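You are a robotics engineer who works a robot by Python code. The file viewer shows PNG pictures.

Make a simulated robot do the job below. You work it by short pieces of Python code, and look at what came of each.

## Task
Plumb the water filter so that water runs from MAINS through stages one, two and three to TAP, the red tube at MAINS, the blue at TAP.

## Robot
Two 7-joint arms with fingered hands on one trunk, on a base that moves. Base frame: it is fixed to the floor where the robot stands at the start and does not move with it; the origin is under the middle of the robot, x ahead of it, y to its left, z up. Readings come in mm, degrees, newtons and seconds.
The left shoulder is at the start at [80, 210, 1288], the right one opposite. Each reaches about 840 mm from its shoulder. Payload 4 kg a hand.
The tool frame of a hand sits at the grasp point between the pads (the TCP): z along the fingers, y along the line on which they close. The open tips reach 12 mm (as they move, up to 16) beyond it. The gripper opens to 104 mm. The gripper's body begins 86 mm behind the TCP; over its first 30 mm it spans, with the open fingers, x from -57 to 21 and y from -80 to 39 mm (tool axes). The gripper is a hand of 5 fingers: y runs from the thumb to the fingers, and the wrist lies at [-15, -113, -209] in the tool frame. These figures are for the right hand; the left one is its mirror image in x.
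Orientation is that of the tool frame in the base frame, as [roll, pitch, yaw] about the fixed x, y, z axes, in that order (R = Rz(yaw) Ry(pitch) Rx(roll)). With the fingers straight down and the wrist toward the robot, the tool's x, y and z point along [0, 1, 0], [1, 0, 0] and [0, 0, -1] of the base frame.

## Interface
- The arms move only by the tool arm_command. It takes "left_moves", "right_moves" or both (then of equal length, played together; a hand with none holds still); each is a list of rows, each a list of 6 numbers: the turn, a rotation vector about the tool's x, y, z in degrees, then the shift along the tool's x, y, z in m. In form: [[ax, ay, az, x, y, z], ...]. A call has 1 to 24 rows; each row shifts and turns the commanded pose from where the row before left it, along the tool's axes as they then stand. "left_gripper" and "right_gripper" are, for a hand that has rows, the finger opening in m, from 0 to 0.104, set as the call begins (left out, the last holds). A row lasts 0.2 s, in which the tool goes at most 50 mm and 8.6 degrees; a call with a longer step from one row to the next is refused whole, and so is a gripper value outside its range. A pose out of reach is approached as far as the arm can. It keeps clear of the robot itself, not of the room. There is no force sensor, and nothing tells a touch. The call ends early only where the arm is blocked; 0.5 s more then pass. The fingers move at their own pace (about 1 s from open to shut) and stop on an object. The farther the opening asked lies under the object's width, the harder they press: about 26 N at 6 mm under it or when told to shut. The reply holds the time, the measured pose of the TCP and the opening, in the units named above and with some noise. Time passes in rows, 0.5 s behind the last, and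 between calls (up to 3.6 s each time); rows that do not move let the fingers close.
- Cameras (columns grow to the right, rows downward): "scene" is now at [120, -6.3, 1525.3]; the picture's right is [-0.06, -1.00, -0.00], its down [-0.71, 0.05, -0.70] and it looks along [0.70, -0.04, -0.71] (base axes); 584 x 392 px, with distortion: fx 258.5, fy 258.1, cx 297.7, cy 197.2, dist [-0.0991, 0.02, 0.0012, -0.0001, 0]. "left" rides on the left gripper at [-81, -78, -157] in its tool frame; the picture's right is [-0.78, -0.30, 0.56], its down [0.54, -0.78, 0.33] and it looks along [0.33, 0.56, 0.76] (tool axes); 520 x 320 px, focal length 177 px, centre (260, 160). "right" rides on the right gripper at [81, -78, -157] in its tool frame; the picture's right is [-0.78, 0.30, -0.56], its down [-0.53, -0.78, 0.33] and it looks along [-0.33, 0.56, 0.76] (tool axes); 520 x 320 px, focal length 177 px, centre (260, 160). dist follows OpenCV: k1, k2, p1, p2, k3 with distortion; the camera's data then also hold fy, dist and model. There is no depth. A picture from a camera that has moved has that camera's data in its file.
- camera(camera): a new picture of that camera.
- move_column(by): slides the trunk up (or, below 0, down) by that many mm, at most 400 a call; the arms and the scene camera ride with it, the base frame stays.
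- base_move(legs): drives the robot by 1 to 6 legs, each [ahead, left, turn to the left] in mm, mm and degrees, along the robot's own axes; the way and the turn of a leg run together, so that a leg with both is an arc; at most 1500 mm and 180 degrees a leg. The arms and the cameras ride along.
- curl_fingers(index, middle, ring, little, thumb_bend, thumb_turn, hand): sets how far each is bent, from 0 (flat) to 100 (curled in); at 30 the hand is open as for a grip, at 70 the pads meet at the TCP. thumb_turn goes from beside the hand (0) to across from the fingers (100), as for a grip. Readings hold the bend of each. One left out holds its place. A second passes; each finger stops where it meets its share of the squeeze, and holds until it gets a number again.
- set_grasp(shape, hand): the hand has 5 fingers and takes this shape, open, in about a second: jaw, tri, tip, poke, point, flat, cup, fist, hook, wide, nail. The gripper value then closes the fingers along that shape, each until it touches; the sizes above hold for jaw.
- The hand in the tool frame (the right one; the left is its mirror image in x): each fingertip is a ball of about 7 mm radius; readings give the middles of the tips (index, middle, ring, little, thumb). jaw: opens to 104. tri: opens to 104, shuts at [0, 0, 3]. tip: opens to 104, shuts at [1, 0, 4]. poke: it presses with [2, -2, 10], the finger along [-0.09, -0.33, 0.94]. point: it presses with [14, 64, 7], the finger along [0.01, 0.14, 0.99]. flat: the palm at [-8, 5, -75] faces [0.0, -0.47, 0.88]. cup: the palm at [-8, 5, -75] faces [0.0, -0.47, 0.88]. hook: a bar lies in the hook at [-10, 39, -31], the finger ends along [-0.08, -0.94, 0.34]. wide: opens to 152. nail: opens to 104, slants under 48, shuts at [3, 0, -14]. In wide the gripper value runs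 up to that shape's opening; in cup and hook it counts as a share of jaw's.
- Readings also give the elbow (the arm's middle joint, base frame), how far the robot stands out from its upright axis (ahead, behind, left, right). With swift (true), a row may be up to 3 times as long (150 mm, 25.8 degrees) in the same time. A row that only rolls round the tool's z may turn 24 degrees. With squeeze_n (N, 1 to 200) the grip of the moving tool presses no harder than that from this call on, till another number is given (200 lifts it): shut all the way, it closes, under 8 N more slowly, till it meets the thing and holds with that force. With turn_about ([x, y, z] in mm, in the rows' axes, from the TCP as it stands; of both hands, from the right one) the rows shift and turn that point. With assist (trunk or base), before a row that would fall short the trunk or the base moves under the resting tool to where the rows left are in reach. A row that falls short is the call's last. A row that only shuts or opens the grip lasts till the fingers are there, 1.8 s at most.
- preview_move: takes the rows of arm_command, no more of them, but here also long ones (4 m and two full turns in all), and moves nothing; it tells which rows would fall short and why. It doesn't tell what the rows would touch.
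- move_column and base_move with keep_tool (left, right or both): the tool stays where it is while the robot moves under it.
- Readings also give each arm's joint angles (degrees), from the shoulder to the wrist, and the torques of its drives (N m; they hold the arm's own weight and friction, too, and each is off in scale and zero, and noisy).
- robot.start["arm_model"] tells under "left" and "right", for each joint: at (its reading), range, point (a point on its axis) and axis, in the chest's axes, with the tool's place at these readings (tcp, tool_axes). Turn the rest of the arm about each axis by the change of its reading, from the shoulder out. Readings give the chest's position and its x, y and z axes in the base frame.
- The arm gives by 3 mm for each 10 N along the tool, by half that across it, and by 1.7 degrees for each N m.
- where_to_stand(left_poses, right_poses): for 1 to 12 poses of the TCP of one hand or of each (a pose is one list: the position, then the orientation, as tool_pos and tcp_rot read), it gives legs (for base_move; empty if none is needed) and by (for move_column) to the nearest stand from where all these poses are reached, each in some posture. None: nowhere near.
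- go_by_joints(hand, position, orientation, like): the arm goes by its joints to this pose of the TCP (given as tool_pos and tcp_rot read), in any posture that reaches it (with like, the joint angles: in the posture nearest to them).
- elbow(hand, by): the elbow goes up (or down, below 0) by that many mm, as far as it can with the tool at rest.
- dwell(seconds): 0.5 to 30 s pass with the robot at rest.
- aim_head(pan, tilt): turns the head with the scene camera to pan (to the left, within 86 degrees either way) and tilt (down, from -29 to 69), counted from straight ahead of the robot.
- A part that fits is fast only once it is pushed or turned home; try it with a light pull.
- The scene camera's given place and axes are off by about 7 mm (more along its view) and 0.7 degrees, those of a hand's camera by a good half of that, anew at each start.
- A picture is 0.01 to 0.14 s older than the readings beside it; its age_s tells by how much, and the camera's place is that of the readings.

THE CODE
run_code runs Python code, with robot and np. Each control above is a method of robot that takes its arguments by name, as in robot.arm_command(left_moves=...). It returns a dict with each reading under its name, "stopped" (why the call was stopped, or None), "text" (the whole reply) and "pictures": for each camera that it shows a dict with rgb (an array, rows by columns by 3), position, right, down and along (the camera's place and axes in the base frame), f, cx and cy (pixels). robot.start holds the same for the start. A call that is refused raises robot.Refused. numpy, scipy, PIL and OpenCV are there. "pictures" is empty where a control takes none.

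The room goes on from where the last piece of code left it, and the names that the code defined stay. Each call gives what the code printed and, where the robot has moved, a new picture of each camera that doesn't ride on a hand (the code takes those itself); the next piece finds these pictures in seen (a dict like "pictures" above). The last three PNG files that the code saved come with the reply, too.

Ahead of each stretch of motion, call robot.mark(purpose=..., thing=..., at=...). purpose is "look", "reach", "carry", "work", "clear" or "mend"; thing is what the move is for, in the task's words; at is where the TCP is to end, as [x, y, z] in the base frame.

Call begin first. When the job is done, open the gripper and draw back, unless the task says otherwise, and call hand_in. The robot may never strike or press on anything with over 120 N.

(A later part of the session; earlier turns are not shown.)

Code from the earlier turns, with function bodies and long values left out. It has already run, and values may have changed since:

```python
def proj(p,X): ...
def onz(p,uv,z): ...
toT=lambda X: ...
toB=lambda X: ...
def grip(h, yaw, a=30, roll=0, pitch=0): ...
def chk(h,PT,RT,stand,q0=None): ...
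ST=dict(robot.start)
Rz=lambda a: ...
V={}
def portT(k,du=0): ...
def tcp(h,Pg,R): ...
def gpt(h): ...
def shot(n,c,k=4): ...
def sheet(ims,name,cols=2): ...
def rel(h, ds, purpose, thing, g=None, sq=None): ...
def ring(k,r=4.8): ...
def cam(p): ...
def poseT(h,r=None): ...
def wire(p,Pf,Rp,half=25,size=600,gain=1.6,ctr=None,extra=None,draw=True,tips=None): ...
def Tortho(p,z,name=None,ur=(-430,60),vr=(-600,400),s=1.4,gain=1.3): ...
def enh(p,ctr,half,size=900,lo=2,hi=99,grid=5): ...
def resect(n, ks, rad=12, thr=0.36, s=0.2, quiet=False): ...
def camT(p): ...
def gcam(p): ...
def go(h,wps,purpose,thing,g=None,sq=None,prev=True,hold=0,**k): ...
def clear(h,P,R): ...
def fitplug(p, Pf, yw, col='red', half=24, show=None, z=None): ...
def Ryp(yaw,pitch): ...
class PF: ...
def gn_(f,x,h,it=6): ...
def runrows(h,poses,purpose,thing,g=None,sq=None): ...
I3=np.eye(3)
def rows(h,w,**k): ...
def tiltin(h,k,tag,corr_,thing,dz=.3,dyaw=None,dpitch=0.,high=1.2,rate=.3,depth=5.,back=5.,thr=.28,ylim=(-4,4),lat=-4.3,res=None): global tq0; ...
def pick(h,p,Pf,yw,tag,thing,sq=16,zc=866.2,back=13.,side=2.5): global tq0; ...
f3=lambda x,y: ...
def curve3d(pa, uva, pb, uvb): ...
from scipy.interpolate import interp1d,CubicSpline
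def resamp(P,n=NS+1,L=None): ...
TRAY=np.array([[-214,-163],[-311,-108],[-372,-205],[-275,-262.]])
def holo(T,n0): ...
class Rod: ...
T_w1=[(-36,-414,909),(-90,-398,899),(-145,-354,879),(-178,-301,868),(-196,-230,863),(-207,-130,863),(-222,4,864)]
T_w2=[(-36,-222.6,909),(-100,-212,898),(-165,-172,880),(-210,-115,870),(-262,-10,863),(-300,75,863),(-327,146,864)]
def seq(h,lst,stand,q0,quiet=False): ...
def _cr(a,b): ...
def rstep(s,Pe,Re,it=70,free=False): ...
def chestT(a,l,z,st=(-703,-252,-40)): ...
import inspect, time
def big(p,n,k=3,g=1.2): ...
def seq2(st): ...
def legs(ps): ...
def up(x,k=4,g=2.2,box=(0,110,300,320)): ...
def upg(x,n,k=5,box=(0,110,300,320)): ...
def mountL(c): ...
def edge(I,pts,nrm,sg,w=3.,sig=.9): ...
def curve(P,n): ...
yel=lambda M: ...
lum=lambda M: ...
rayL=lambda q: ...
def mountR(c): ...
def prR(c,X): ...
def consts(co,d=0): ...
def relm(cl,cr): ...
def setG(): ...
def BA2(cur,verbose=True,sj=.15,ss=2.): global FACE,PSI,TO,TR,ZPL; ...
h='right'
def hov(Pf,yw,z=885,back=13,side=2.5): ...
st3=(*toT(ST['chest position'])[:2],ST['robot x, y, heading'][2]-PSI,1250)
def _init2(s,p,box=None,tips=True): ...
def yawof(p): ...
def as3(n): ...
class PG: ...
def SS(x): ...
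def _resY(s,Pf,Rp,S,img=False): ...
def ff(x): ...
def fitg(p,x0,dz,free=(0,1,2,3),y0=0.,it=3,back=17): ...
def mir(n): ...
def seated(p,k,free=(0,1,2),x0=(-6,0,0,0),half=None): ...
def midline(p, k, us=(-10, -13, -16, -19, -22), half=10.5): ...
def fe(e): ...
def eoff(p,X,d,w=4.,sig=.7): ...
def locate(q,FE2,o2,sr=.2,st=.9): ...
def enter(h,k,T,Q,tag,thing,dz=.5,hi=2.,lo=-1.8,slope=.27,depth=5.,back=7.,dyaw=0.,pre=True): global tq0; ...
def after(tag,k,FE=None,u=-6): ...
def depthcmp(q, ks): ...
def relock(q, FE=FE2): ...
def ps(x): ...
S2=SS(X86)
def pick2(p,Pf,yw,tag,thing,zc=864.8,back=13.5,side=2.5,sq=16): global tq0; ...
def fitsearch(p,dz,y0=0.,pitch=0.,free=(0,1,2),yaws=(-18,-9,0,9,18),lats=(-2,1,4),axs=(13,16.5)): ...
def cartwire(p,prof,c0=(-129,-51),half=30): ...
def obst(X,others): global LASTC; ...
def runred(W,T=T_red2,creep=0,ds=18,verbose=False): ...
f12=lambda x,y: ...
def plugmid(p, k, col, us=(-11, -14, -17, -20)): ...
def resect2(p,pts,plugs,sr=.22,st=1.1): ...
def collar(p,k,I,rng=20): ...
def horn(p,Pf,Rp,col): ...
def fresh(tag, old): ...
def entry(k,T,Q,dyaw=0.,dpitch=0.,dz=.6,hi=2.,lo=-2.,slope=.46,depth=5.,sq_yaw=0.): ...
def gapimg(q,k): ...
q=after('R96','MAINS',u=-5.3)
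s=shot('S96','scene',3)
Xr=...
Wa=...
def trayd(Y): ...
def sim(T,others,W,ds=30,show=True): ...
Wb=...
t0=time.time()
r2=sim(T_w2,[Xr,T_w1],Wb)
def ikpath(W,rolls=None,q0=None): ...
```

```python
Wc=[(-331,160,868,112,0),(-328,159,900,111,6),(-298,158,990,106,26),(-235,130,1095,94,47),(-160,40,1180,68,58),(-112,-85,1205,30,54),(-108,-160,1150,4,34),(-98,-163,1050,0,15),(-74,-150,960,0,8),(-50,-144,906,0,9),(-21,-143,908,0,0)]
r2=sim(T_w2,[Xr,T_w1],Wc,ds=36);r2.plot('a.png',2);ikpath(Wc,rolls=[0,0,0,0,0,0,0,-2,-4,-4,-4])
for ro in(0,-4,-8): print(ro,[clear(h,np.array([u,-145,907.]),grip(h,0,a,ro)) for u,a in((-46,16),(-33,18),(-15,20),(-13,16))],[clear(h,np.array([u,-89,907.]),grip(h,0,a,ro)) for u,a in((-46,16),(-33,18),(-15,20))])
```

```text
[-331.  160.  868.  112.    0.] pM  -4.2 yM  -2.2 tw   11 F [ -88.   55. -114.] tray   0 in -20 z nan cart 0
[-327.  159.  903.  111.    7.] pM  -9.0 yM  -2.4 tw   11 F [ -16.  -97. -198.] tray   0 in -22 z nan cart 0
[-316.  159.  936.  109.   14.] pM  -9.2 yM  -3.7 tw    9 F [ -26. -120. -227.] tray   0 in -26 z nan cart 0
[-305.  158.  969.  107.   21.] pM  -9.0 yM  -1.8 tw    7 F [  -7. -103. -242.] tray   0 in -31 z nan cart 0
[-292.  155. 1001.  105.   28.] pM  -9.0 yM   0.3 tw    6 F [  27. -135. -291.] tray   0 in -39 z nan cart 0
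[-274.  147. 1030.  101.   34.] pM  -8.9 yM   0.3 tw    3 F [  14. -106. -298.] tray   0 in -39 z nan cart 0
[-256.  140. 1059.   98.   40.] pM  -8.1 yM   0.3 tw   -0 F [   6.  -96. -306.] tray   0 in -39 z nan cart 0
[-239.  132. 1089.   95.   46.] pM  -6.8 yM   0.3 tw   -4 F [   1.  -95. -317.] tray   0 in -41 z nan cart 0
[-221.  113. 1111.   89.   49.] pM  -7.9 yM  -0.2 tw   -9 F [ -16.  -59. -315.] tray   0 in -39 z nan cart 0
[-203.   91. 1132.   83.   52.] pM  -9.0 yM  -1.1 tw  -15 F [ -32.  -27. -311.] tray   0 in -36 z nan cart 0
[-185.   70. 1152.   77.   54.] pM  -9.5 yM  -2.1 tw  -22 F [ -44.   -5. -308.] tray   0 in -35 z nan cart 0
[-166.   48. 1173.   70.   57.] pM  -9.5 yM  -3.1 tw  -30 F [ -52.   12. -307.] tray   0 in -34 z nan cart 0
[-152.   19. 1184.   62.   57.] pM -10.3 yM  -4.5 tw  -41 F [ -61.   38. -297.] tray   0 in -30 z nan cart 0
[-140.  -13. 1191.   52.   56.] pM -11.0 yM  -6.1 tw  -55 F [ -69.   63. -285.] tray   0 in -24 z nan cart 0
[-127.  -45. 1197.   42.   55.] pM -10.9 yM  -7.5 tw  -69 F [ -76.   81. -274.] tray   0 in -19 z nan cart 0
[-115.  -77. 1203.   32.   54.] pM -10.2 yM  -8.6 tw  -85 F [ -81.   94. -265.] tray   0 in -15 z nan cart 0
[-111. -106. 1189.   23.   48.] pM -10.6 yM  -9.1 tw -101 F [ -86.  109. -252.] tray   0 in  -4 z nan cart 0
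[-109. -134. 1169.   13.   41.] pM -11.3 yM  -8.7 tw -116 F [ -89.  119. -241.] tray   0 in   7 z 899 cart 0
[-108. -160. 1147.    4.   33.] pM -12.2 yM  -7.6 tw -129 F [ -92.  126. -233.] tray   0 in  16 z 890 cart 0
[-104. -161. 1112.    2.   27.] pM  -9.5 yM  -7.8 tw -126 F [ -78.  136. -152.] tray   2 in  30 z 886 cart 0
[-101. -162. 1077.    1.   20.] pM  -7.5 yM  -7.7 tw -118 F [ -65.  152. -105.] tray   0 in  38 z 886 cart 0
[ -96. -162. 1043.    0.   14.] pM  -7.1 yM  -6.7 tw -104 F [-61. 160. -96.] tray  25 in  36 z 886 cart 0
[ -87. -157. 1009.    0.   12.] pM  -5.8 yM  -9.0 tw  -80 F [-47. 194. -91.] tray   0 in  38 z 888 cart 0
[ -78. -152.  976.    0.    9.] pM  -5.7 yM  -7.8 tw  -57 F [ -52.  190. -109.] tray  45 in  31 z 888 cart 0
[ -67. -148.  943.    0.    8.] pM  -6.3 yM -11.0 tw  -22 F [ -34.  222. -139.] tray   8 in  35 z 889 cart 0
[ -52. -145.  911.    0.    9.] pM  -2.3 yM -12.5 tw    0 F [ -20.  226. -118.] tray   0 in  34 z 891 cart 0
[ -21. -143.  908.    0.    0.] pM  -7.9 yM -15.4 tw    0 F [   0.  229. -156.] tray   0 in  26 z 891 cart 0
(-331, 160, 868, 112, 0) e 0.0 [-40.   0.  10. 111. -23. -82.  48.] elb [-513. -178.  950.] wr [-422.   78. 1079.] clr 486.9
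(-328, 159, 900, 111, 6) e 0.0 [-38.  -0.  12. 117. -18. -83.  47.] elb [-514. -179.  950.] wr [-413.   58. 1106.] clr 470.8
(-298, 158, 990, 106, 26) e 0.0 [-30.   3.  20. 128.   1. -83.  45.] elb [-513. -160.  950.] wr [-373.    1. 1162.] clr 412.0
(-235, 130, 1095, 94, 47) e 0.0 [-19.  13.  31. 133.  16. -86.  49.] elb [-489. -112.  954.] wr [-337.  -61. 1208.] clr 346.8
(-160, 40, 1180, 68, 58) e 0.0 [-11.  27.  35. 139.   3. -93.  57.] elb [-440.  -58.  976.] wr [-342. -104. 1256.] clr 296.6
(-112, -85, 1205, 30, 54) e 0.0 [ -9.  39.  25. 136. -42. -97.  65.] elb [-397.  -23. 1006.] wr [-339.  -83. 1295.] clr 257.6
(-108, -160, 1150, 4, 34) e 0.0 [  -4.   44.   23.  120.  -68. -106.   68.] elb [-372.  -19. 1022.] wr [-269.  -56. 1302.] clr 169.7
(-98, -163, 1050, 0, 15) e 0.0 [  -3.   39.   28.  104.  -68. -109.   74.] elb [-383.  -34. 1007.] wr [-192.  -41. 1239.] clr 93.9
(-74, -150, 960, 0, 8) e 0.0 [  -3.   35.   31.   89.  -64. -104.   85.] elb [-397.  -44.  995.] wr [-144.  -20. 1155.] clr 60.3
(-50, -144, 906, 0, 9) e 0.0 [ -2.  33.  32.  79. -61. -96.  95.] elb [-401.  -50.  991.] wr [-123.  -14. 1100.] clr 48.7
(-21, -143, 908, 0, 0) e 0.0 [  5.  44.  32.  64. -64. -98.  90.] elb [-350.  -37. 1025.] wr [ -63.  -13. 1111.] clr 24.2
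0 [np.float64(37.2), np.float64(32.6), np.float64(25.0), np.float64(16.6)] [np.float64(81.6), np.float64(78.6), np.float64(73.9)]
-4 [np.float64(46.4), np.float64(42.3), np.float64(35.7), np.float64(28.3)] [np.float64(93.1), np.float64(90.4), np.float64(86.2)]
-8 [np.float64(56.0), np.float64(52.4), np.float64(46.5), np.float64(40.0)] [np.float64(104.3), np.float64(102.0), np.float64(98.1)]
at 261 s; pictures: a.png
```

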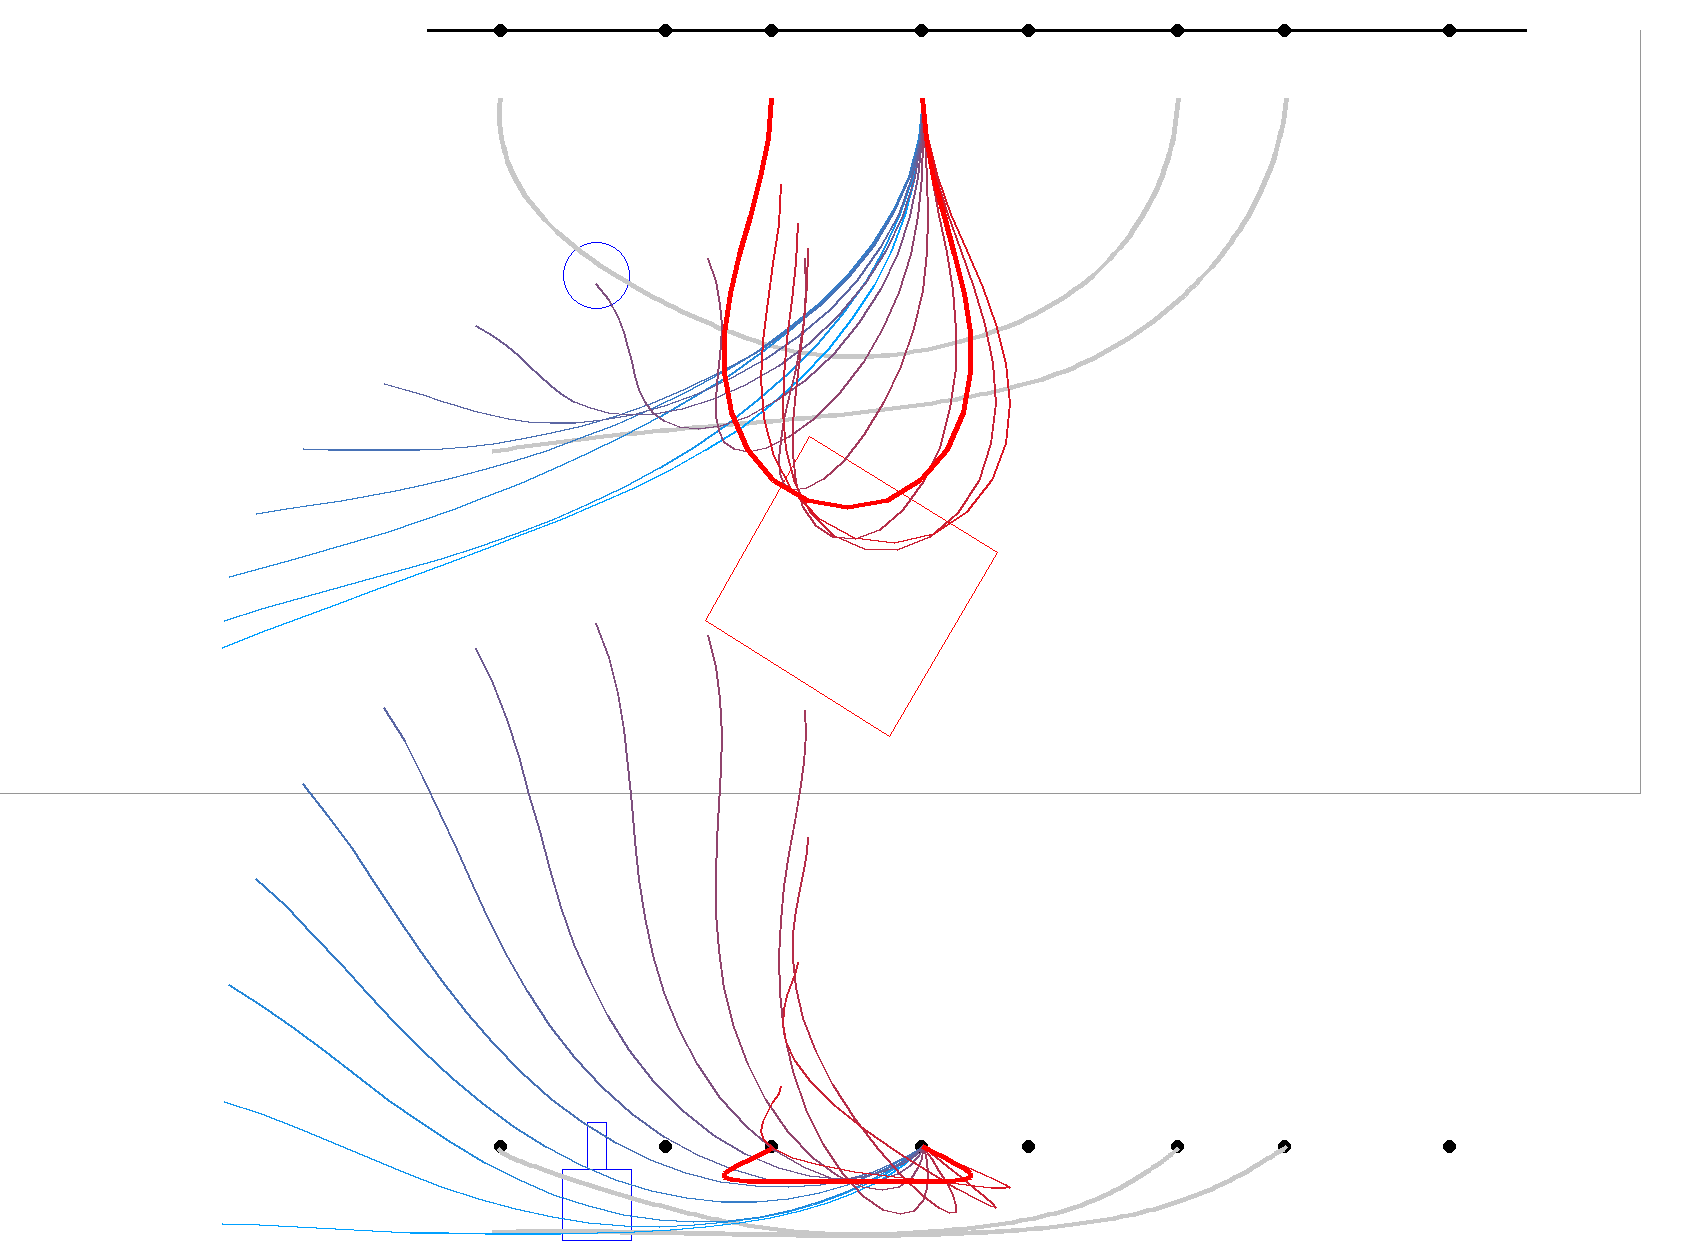

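```python
s=V['S86'];Pw,yw=fitplug(s,np.array([-333,166,0]),111,'white',half=12);ims=[wire(s,Pw,Rz(yw),half=16)]
Pw=np.array([-333.,166,ZPL]) if np.linalg.norm(Pw[:2]-[-333,166])>8 else Pw;yw=111 if abs(yw-111)>8 else yw
rel(h,[(3,0,0),(0,0,0)],'clear','red tube at MAINS',g=31)
Hh=hov(Pw,yw,z=886);Rg=grip(h,yw,7);g0=gpt(h)
wps=[(g0+[-6,0,22],grip(h,-2,20,0),18),(np.array([-75,30,975.]),grip(h,16,16),42),(np.array([-230,120,965.]),grip(h,78,9),46),(Hh+[3,-2,18],Rg,34),(Hh,Rg,12)]
go(h,wps,'reach','free end of the white tube from 3 IN',wmax=8)
p=shot('R97',h,4);s=shot('S97','scene',3);big(p,'a.png');big(s,'b.png');print(gcam(p))
```

```text
fit [-328.87  166.59  107.01] 0.5
pinch [-16.13  -1.47 907.04] moved [ 0.4  -0.58  0.1 ] turn [0.  0.1 0. ] open 20.5 stopped None tq [0.24, 12.59, -3.05, 3.57, -0.91, 0.15, 0.04]
20 rows; pinch [-321.57  154.27  884.75] err [ 1.07 -0.62 -1.26] rot err [ 0.06 -0.34 -0.01] open 31.8 q [-68.5, 3.1, 39.3, 113.1, -26.9, -86.0, 49.2] elb [-519. -163.  952.]
[-320.52  154.17  886.14]
at 266 s; pictures: scene, a.png, b.png
```

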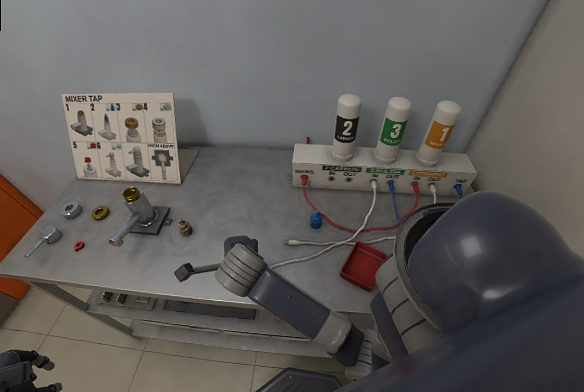

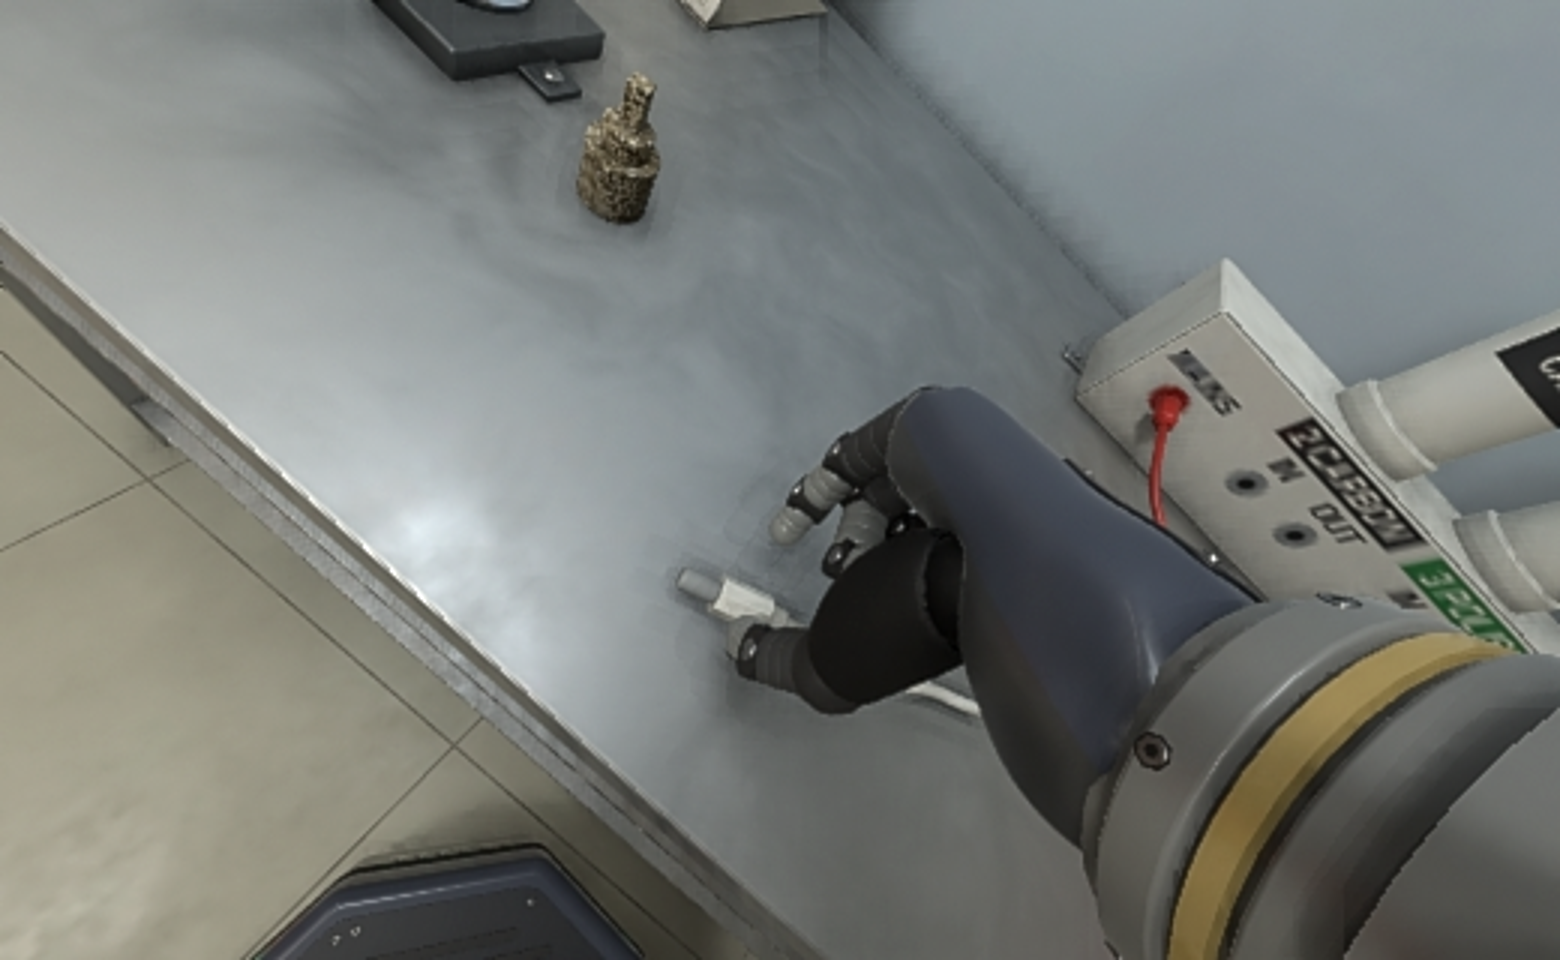

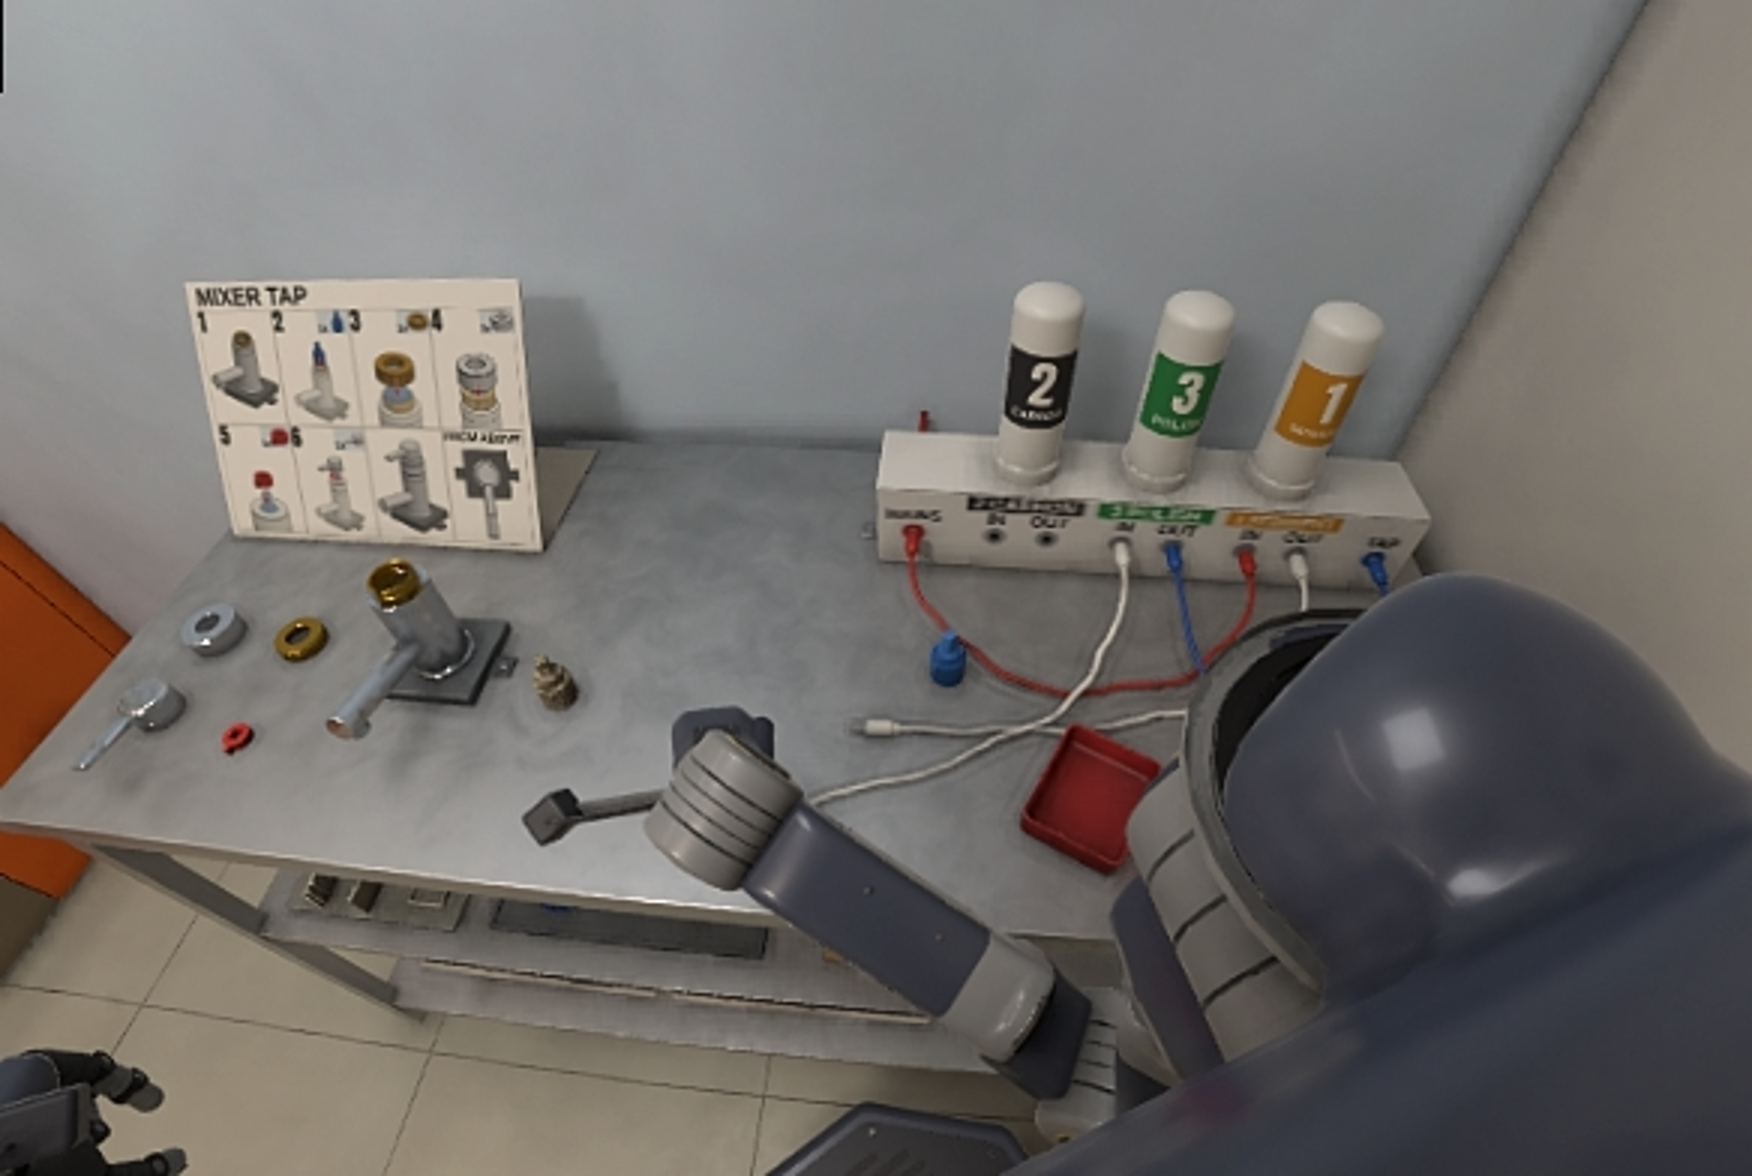

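```python
p=V['R97'];resect('R97',['2in','2out'],thr=.5)
F=PG(p,(247,198));c=cam(p)
f0_=toT(onz(c,(239,197.3),ZPL));b0_=toT(onz(c,(257,205),ZPL));x=np.r_[f0_[:2],np.degrees(np.arctan2(*(f0_-b0_)[1::-1]))];print(x)
for i in range(3):
    F.setmask(*ps(x),S2,back=22);x,rms,sd=gn_(lambda x:F.res(*ps(x),S2),x,[.25,.25,1],3);print(x,rms)
X97=x.copy();sheet([enh(p,(247,198),22,600)]+F.pair(*ps(x),S2)[1:]+[wire(p,*ps(x),half=22,gain=1.3,ctr=(247,198))],'a.png',3)
Wd=[(-326,154,868,110,0),(-324,154,900,109,6),(-296,154,990,105,26),(-235,128,1098,94,47),(-162,40,1188,68,58),(-120,-85,1230,32,54),(-116,-162,1200,6,41),(-106,-168,1110,0,23),(-84,-156,995,0,11),(-60,-146,930,0,9),(-48,-144.5,905,0,9)]
r2=sim(T_w2,[Xr,T_w1],Wd,ds=36,show=False);print([(round(hh['x'][2]),round(hh['tz']),round(hh['tray'])) for hh in r2.hist if hh['tz']==hh['tz']]);print(np.round([hh['pitchM']/1e3 for hh in r2.hist]))
Ad=[(np.array(w[:3],float),grip(h,w[3],7,0,w[4]),sp) for w,sp in zip(Wd,[10,26,40,48,48,48,48,48,44,30,13])]
w=[(tcp(h,x[0],x[1]),)+tuple(x[1:]) for x in Ad[1:]];print(len(rows(h,w,wmax=8.4,ease=False)));print(robot.preview_move(right_moves=rows(h,w,n=24))['text'])
ikpath(Wd,q0=ST['right_joint angles'])
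```

```text
R97 2in [414.96 160.82] [ 0.76 -0.03] 0.21
  R97 2out [431.18 178.07] [ 0.81 -0.06] 0.23
R97 e [-0.   -0.09  0.01 -0.32  0.04  0.27] ['2in', '2out']
[-331.53  161.52  110.73]
[-331.78  162.53  110.17] 0.12178791022398758
[-331.92  162.55  110.82] 0.12165791219642967
[-331.93  162.54  110.8 ] 0.12075948728882392
[(1218, 930, 0), (1205, 927, 0), (1179, 912, 0), (1144, 892, 0), (1108, 886, 0), (1073, 888, 0), (1039, 886, 22), (1004, 889, 0), (970, 887, 44), (937, 890, 18), (905, 891, 0)]
[ -4.  -9.  -9.  -9.  -9.  -9.  -8.  -7.  -8.  -9.  -9.  -9. -10. -11. -11. -11. -11. -11. -12. -13. -11.  -7.  -6.  -6.  -5.  -6.  -1.]
27
every row is in reach
right fingertips at the last pose, as now bent (base frame): [[1048.0, -330.0, 906.0], [1021.0, -308.0, 952.0], [1002.0, -308.0, 957.0], [990.0, -309.0, 959.0], [1040.0, -284.0, 907.0]]
(-326, 154, 868, 110, 0) e 0.0 [-69.  -0.  39. 112. -23. -82.  49.] elb [-512. -180.  950.] wr [-420.   75. 1079.] clr 482.9
(-324, 154, 900, 109, 6) e 0.0 [-67.  -0.  41. 118. -19. -83.  49.] elb [-513. -181.  950.] wr [-412.   56. 1106.] clr 468.6
(-296, 154, 990, 105, 26) e 0.0 [-58.   4.  49. 128.  -0. -83.  44.] elb [-522. -156.  950.] wr [-374.   -2. 1162.] clr 411.3
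(-235, 128, 1098, 94, 47) e 0.0 [-41.  20.  56. 134.  13. -90.  40.] elb [-509.  -67.  964.] wr [-337.  -63. 1211.] clr 346.1
(-162, 40, 1188, 68, 58) e 0.0 [-27.  38.  53. 139.  -4. -95.  44.] elb [-453.    9. 1008.] wr [-344. -104. 1264.] clr 298.5
(-120, -85, 1230, 32, 54) e 0.0 [-19.  53.  36. 136. -49. -94.  50.] elb [-400.   43. 1056.] wr [-347.  -91. 1320.] clr 265.3
(-116, -162, 1200, 6, 41) e 0.0 [-14.  54.  32. 125. -75. -97.  60.] elb [-379.   34. 1060.] wr [-298.  -65. 1332.] clr 201.4
(-106, -168, 1110, 0, 23) e 0.0 [ -12.   49.   39.  112.  -77. -102.   66.] elb [-384.   19. 1042.] wr [-227.  -53. 1288.] clr 125.5
(-84, -156, 995, 0, 11) e 0.0 [-13.  41.  46.  97. -70. -99.  76.] elb [-404.   -2. 1016.] wr [-166.  -41. 1195.] clr 69.3
(-60, -146, 930, 0, 9) e 0.0 [-12.  39.  49.  86. -67. -93.  86.] elb [-408.  -11. 1008.] wr [-135.  -31. 1132.] clr 47.4
(-48, -144.5, 905, 0, 9) e 0.0 [-10.  38.  49.  81. -66. -90.  89.] elb [-406.  -15. 1007.] wr [-123.  -29. 1107.] clr 39.0
at 266 s; pictures: scene, a.png
```

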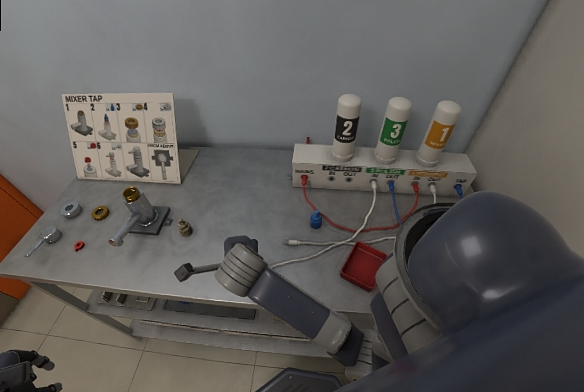

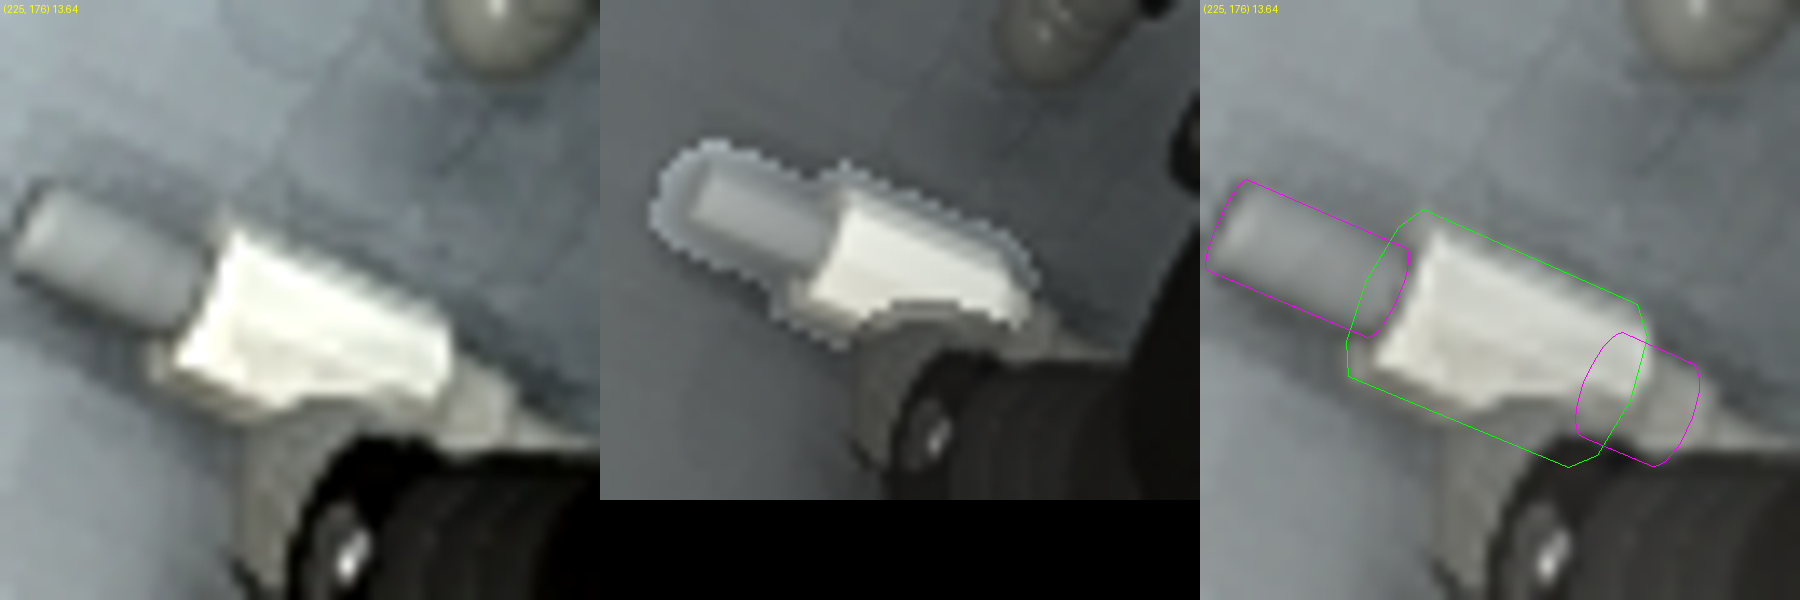

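```python
q=pick2(V['R97'],np.r_[X97[:2],ZPL],X97[2],'R98','free end of the white tube from 3 IN',zc=864.8)
q2=shot('R99',h,1)
x,rms,sd,Pf_,R_,F=fitsearch(q2,.6,yawof(q2));print(x,rms,Pf_);X99=x
sheet([enh(q,(250,192),30,600),enh(q2,(250,192),30,600)]+F.ims,'a.png',2)
```

```text
d [ -4.08  -3.77 -20.82] dyaw 3.7027791751102086
down [-326.57  150.55  865.14] -5.003376140819793
pinch [-327.05  150.23  864.84] moved [-0.47 -0.32 -0.3 ] turn [-0.04  0.09 -0.09] open 12.5 stopped None tq [0.0, 2.4, 0.15, 4.61, -0.48, 0.78, 0.06]
shut [-325.42  151.15  865.97] [1.2, 12.2, 3.8] [-0.3, -13.7, 2.7] [ 0.45  0.36 -0.98]
[13.15  2.75 -1.55  0.  ] 0.1420515501979293 [-332.29  162.61  866.57]
at 269 s; pictures: scene, a.png
```

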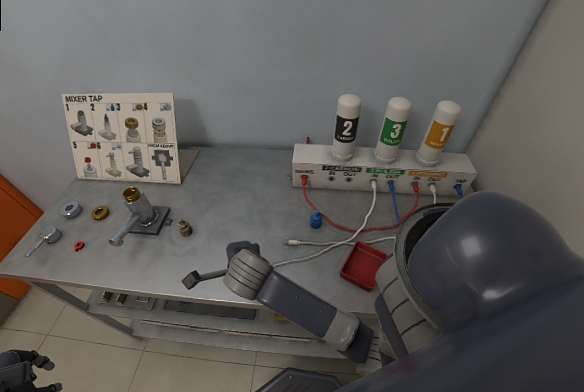

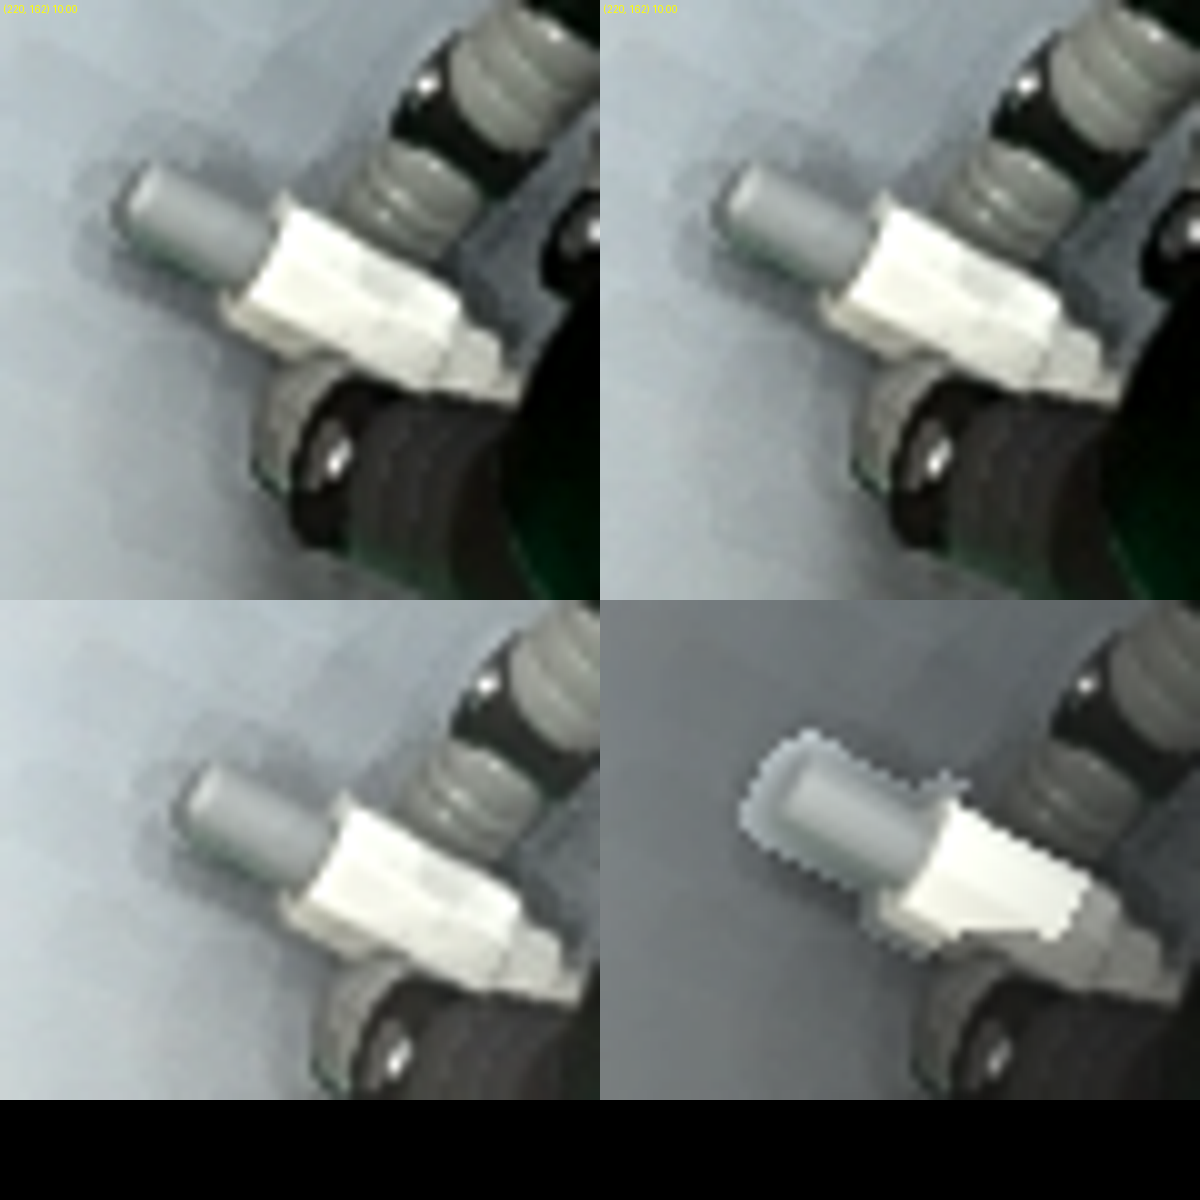

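```python
g0=gpt(h)
A=[(g0+[0,0,12],poseT(h)[1],10)]+Ad[1:9]
w=[(tcp(h,x[0],x[1]),)+tuple(x[1:]) for x in A];n=len(rows(h,w,wmax=8.4,ease=False));print(n)
if n<=24:
    go(h,A,'carry','white tube to 2 OUT',sq=16,wmax=8.4,ease=False)
    q=shot('R100',h,1);print(ST['right_fingertips'])
    if ST['right_opening']>6:
        go(h,[(np.array([-62,-146,930.]),grip(h,0,7,0,10),30),(np.array([-52,-145,905.]),grip(h,0,7,0,10),12)],'carry','white tube to 2 OUT',wmax=8)
        q2=shot('R101',h,1);print(ST['right_fingertips'],gcam(q2),camT(q2)[0]);big(q2,'b.png')
    big(q,'a.png')
```

```text
24
24 rows; pinch [ -84.07 -154.9   996.36] err [-0.09  1.1   1.36] rot err [ 0.02 -0.22  0.08] open 11.9 q [-13.8, 42.6, 48.4, 98.0, -71.6, -97.8, 75.3] elb [-405.    4. 1019.]
[[1.2, 12.2, 3.8], [-8.8, -2.5, -57.7], [-24.9, -5.7, -65.2], [-36.7, -5.0, -70.9], [0.8, -12.9, 3.0]]
6 rows; pinch [ -49.91 -146.37  902.35] err [ 2.09 -1.39 -2.64] rot err [ 0.22 -0.02  0.04] open 11.9 q [-12.5, 38.3, 52.5, 82.9, -66.8, -88.0, 88.9] elb [-412.   -9. 1005.]
[[4.2, 12.2, 4.2], [-8.8, -2.5, -57.7], [-24.9, -5.7, -65.2], [-36.7, -5.0, -70.9], [0.8, -12.9, 3.0]] [ -48.43 -146.64  903.05] [ -17.53  -65.07 1086.03]
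at 276 s; pictures: scene, b.png, a.png
```

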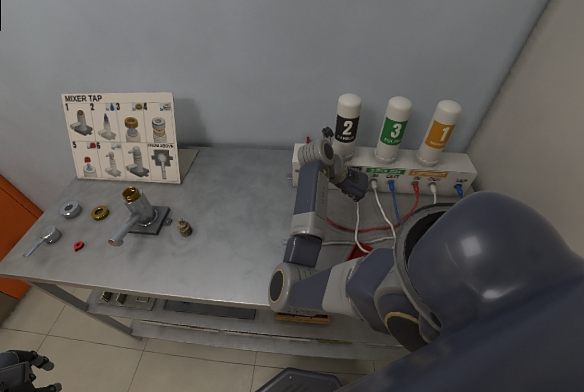

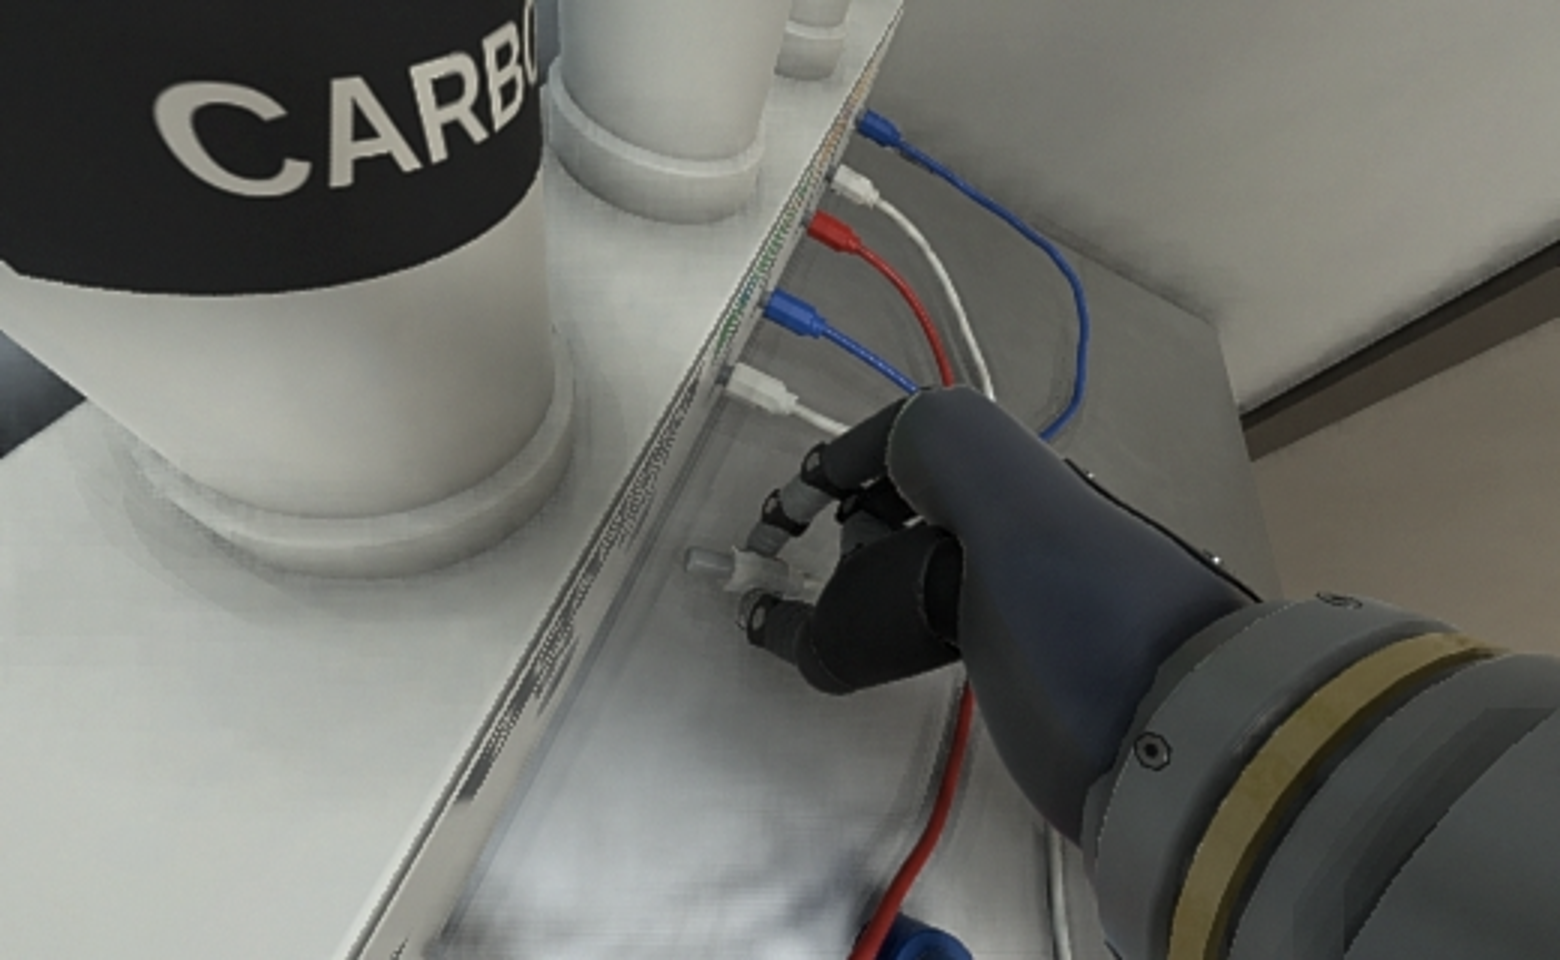

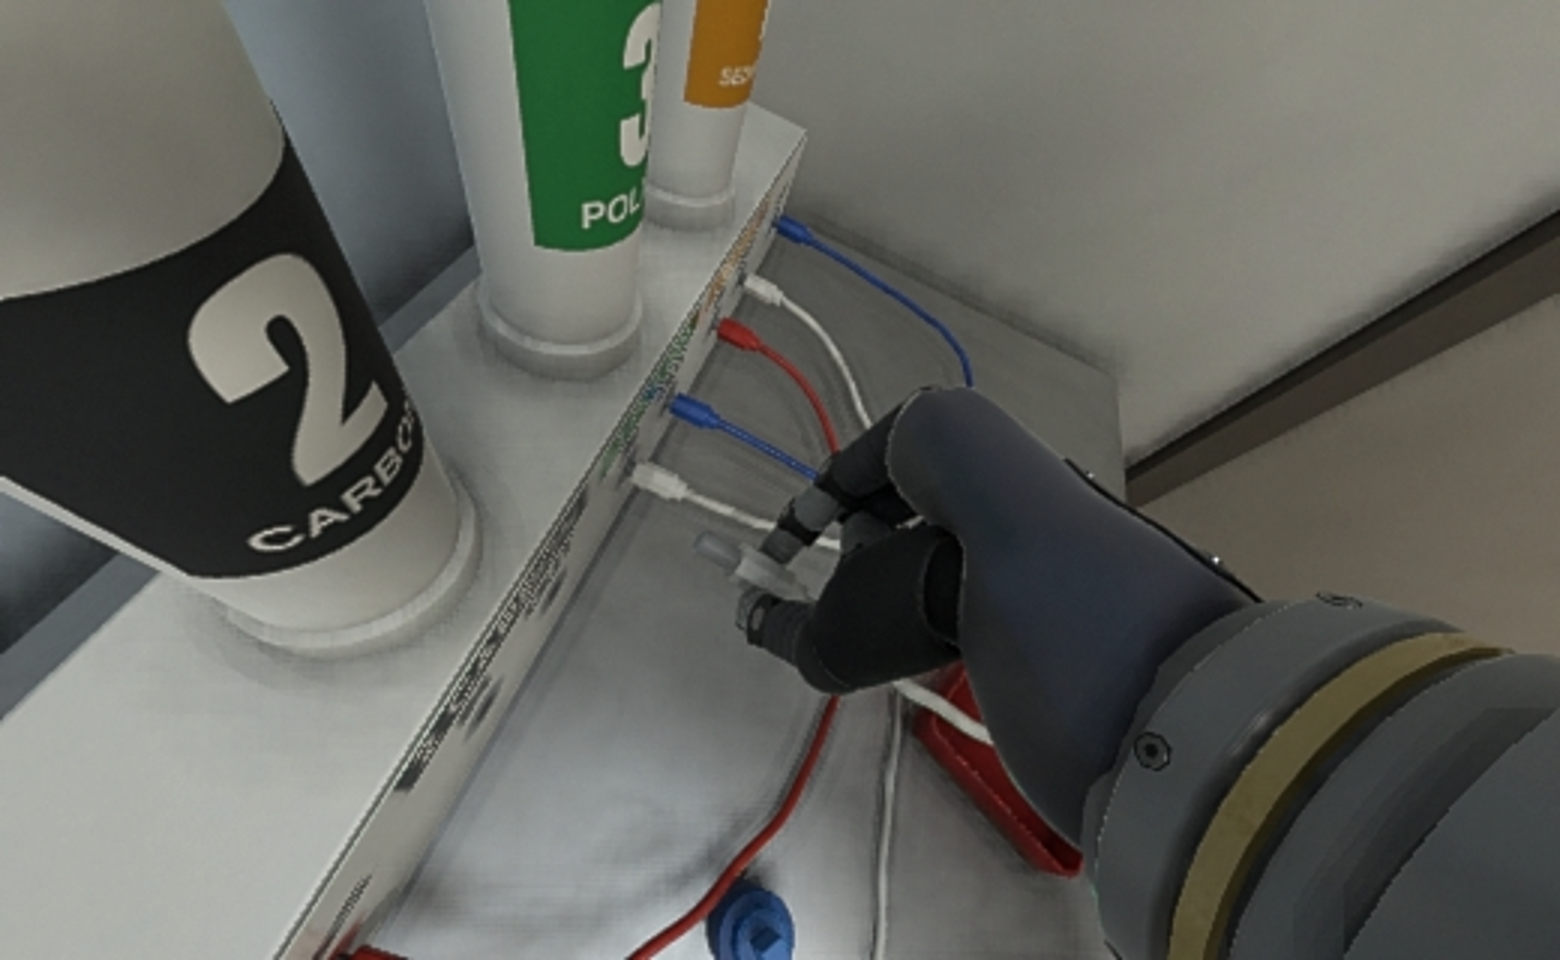

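```python
p=V['R101'];p.pop('fit',None);p['e']=np.zeros(6)
resect2(p,[],[('3in','white'),('3out','blue'),('1in','red'),('1out','white'),('TAP','blue')])
def ringpic(p,k,half=20,size=600): return wire(p,np.array([0,900,0.]),Rz(0),half=half,size=size,gain=1.7,ctr=proj(cam(p),toB(portT(k))),extra=[ring(k),ring(k,12)])
ims=[enh(p,proj(cam(p),toB(portT(k))),20,600) for k in('2in','2out')]+[enh(p,(248,188),26,600)]+[ringpic(p,k) for k in('2in','2out')]+[enh(V['R100'],(248,188),26,600)];sheet(ims,'a.png',3)
```

```text
[('3in', np.float64(-1.45), np.float64(13.1)), ('3out', np.float64(0.15), np.float64(14.3)), ('1in', np.float64(0.45), np.float64(13.3)), ('1out', np.float64(0.1), np.float64(14.4)), ('TAP', np.float64(0.37), np.float64(14.1))]
e [ 0.06  0.02  0.01 -0.17  0.54 -0.53] res [ 3.1 -0.5 -0.8  0.2 -0.1] g [ -48.44 -146.07  903.28] [-0.01  0.57  0.23]
at 276 s; pictures: a.png
```

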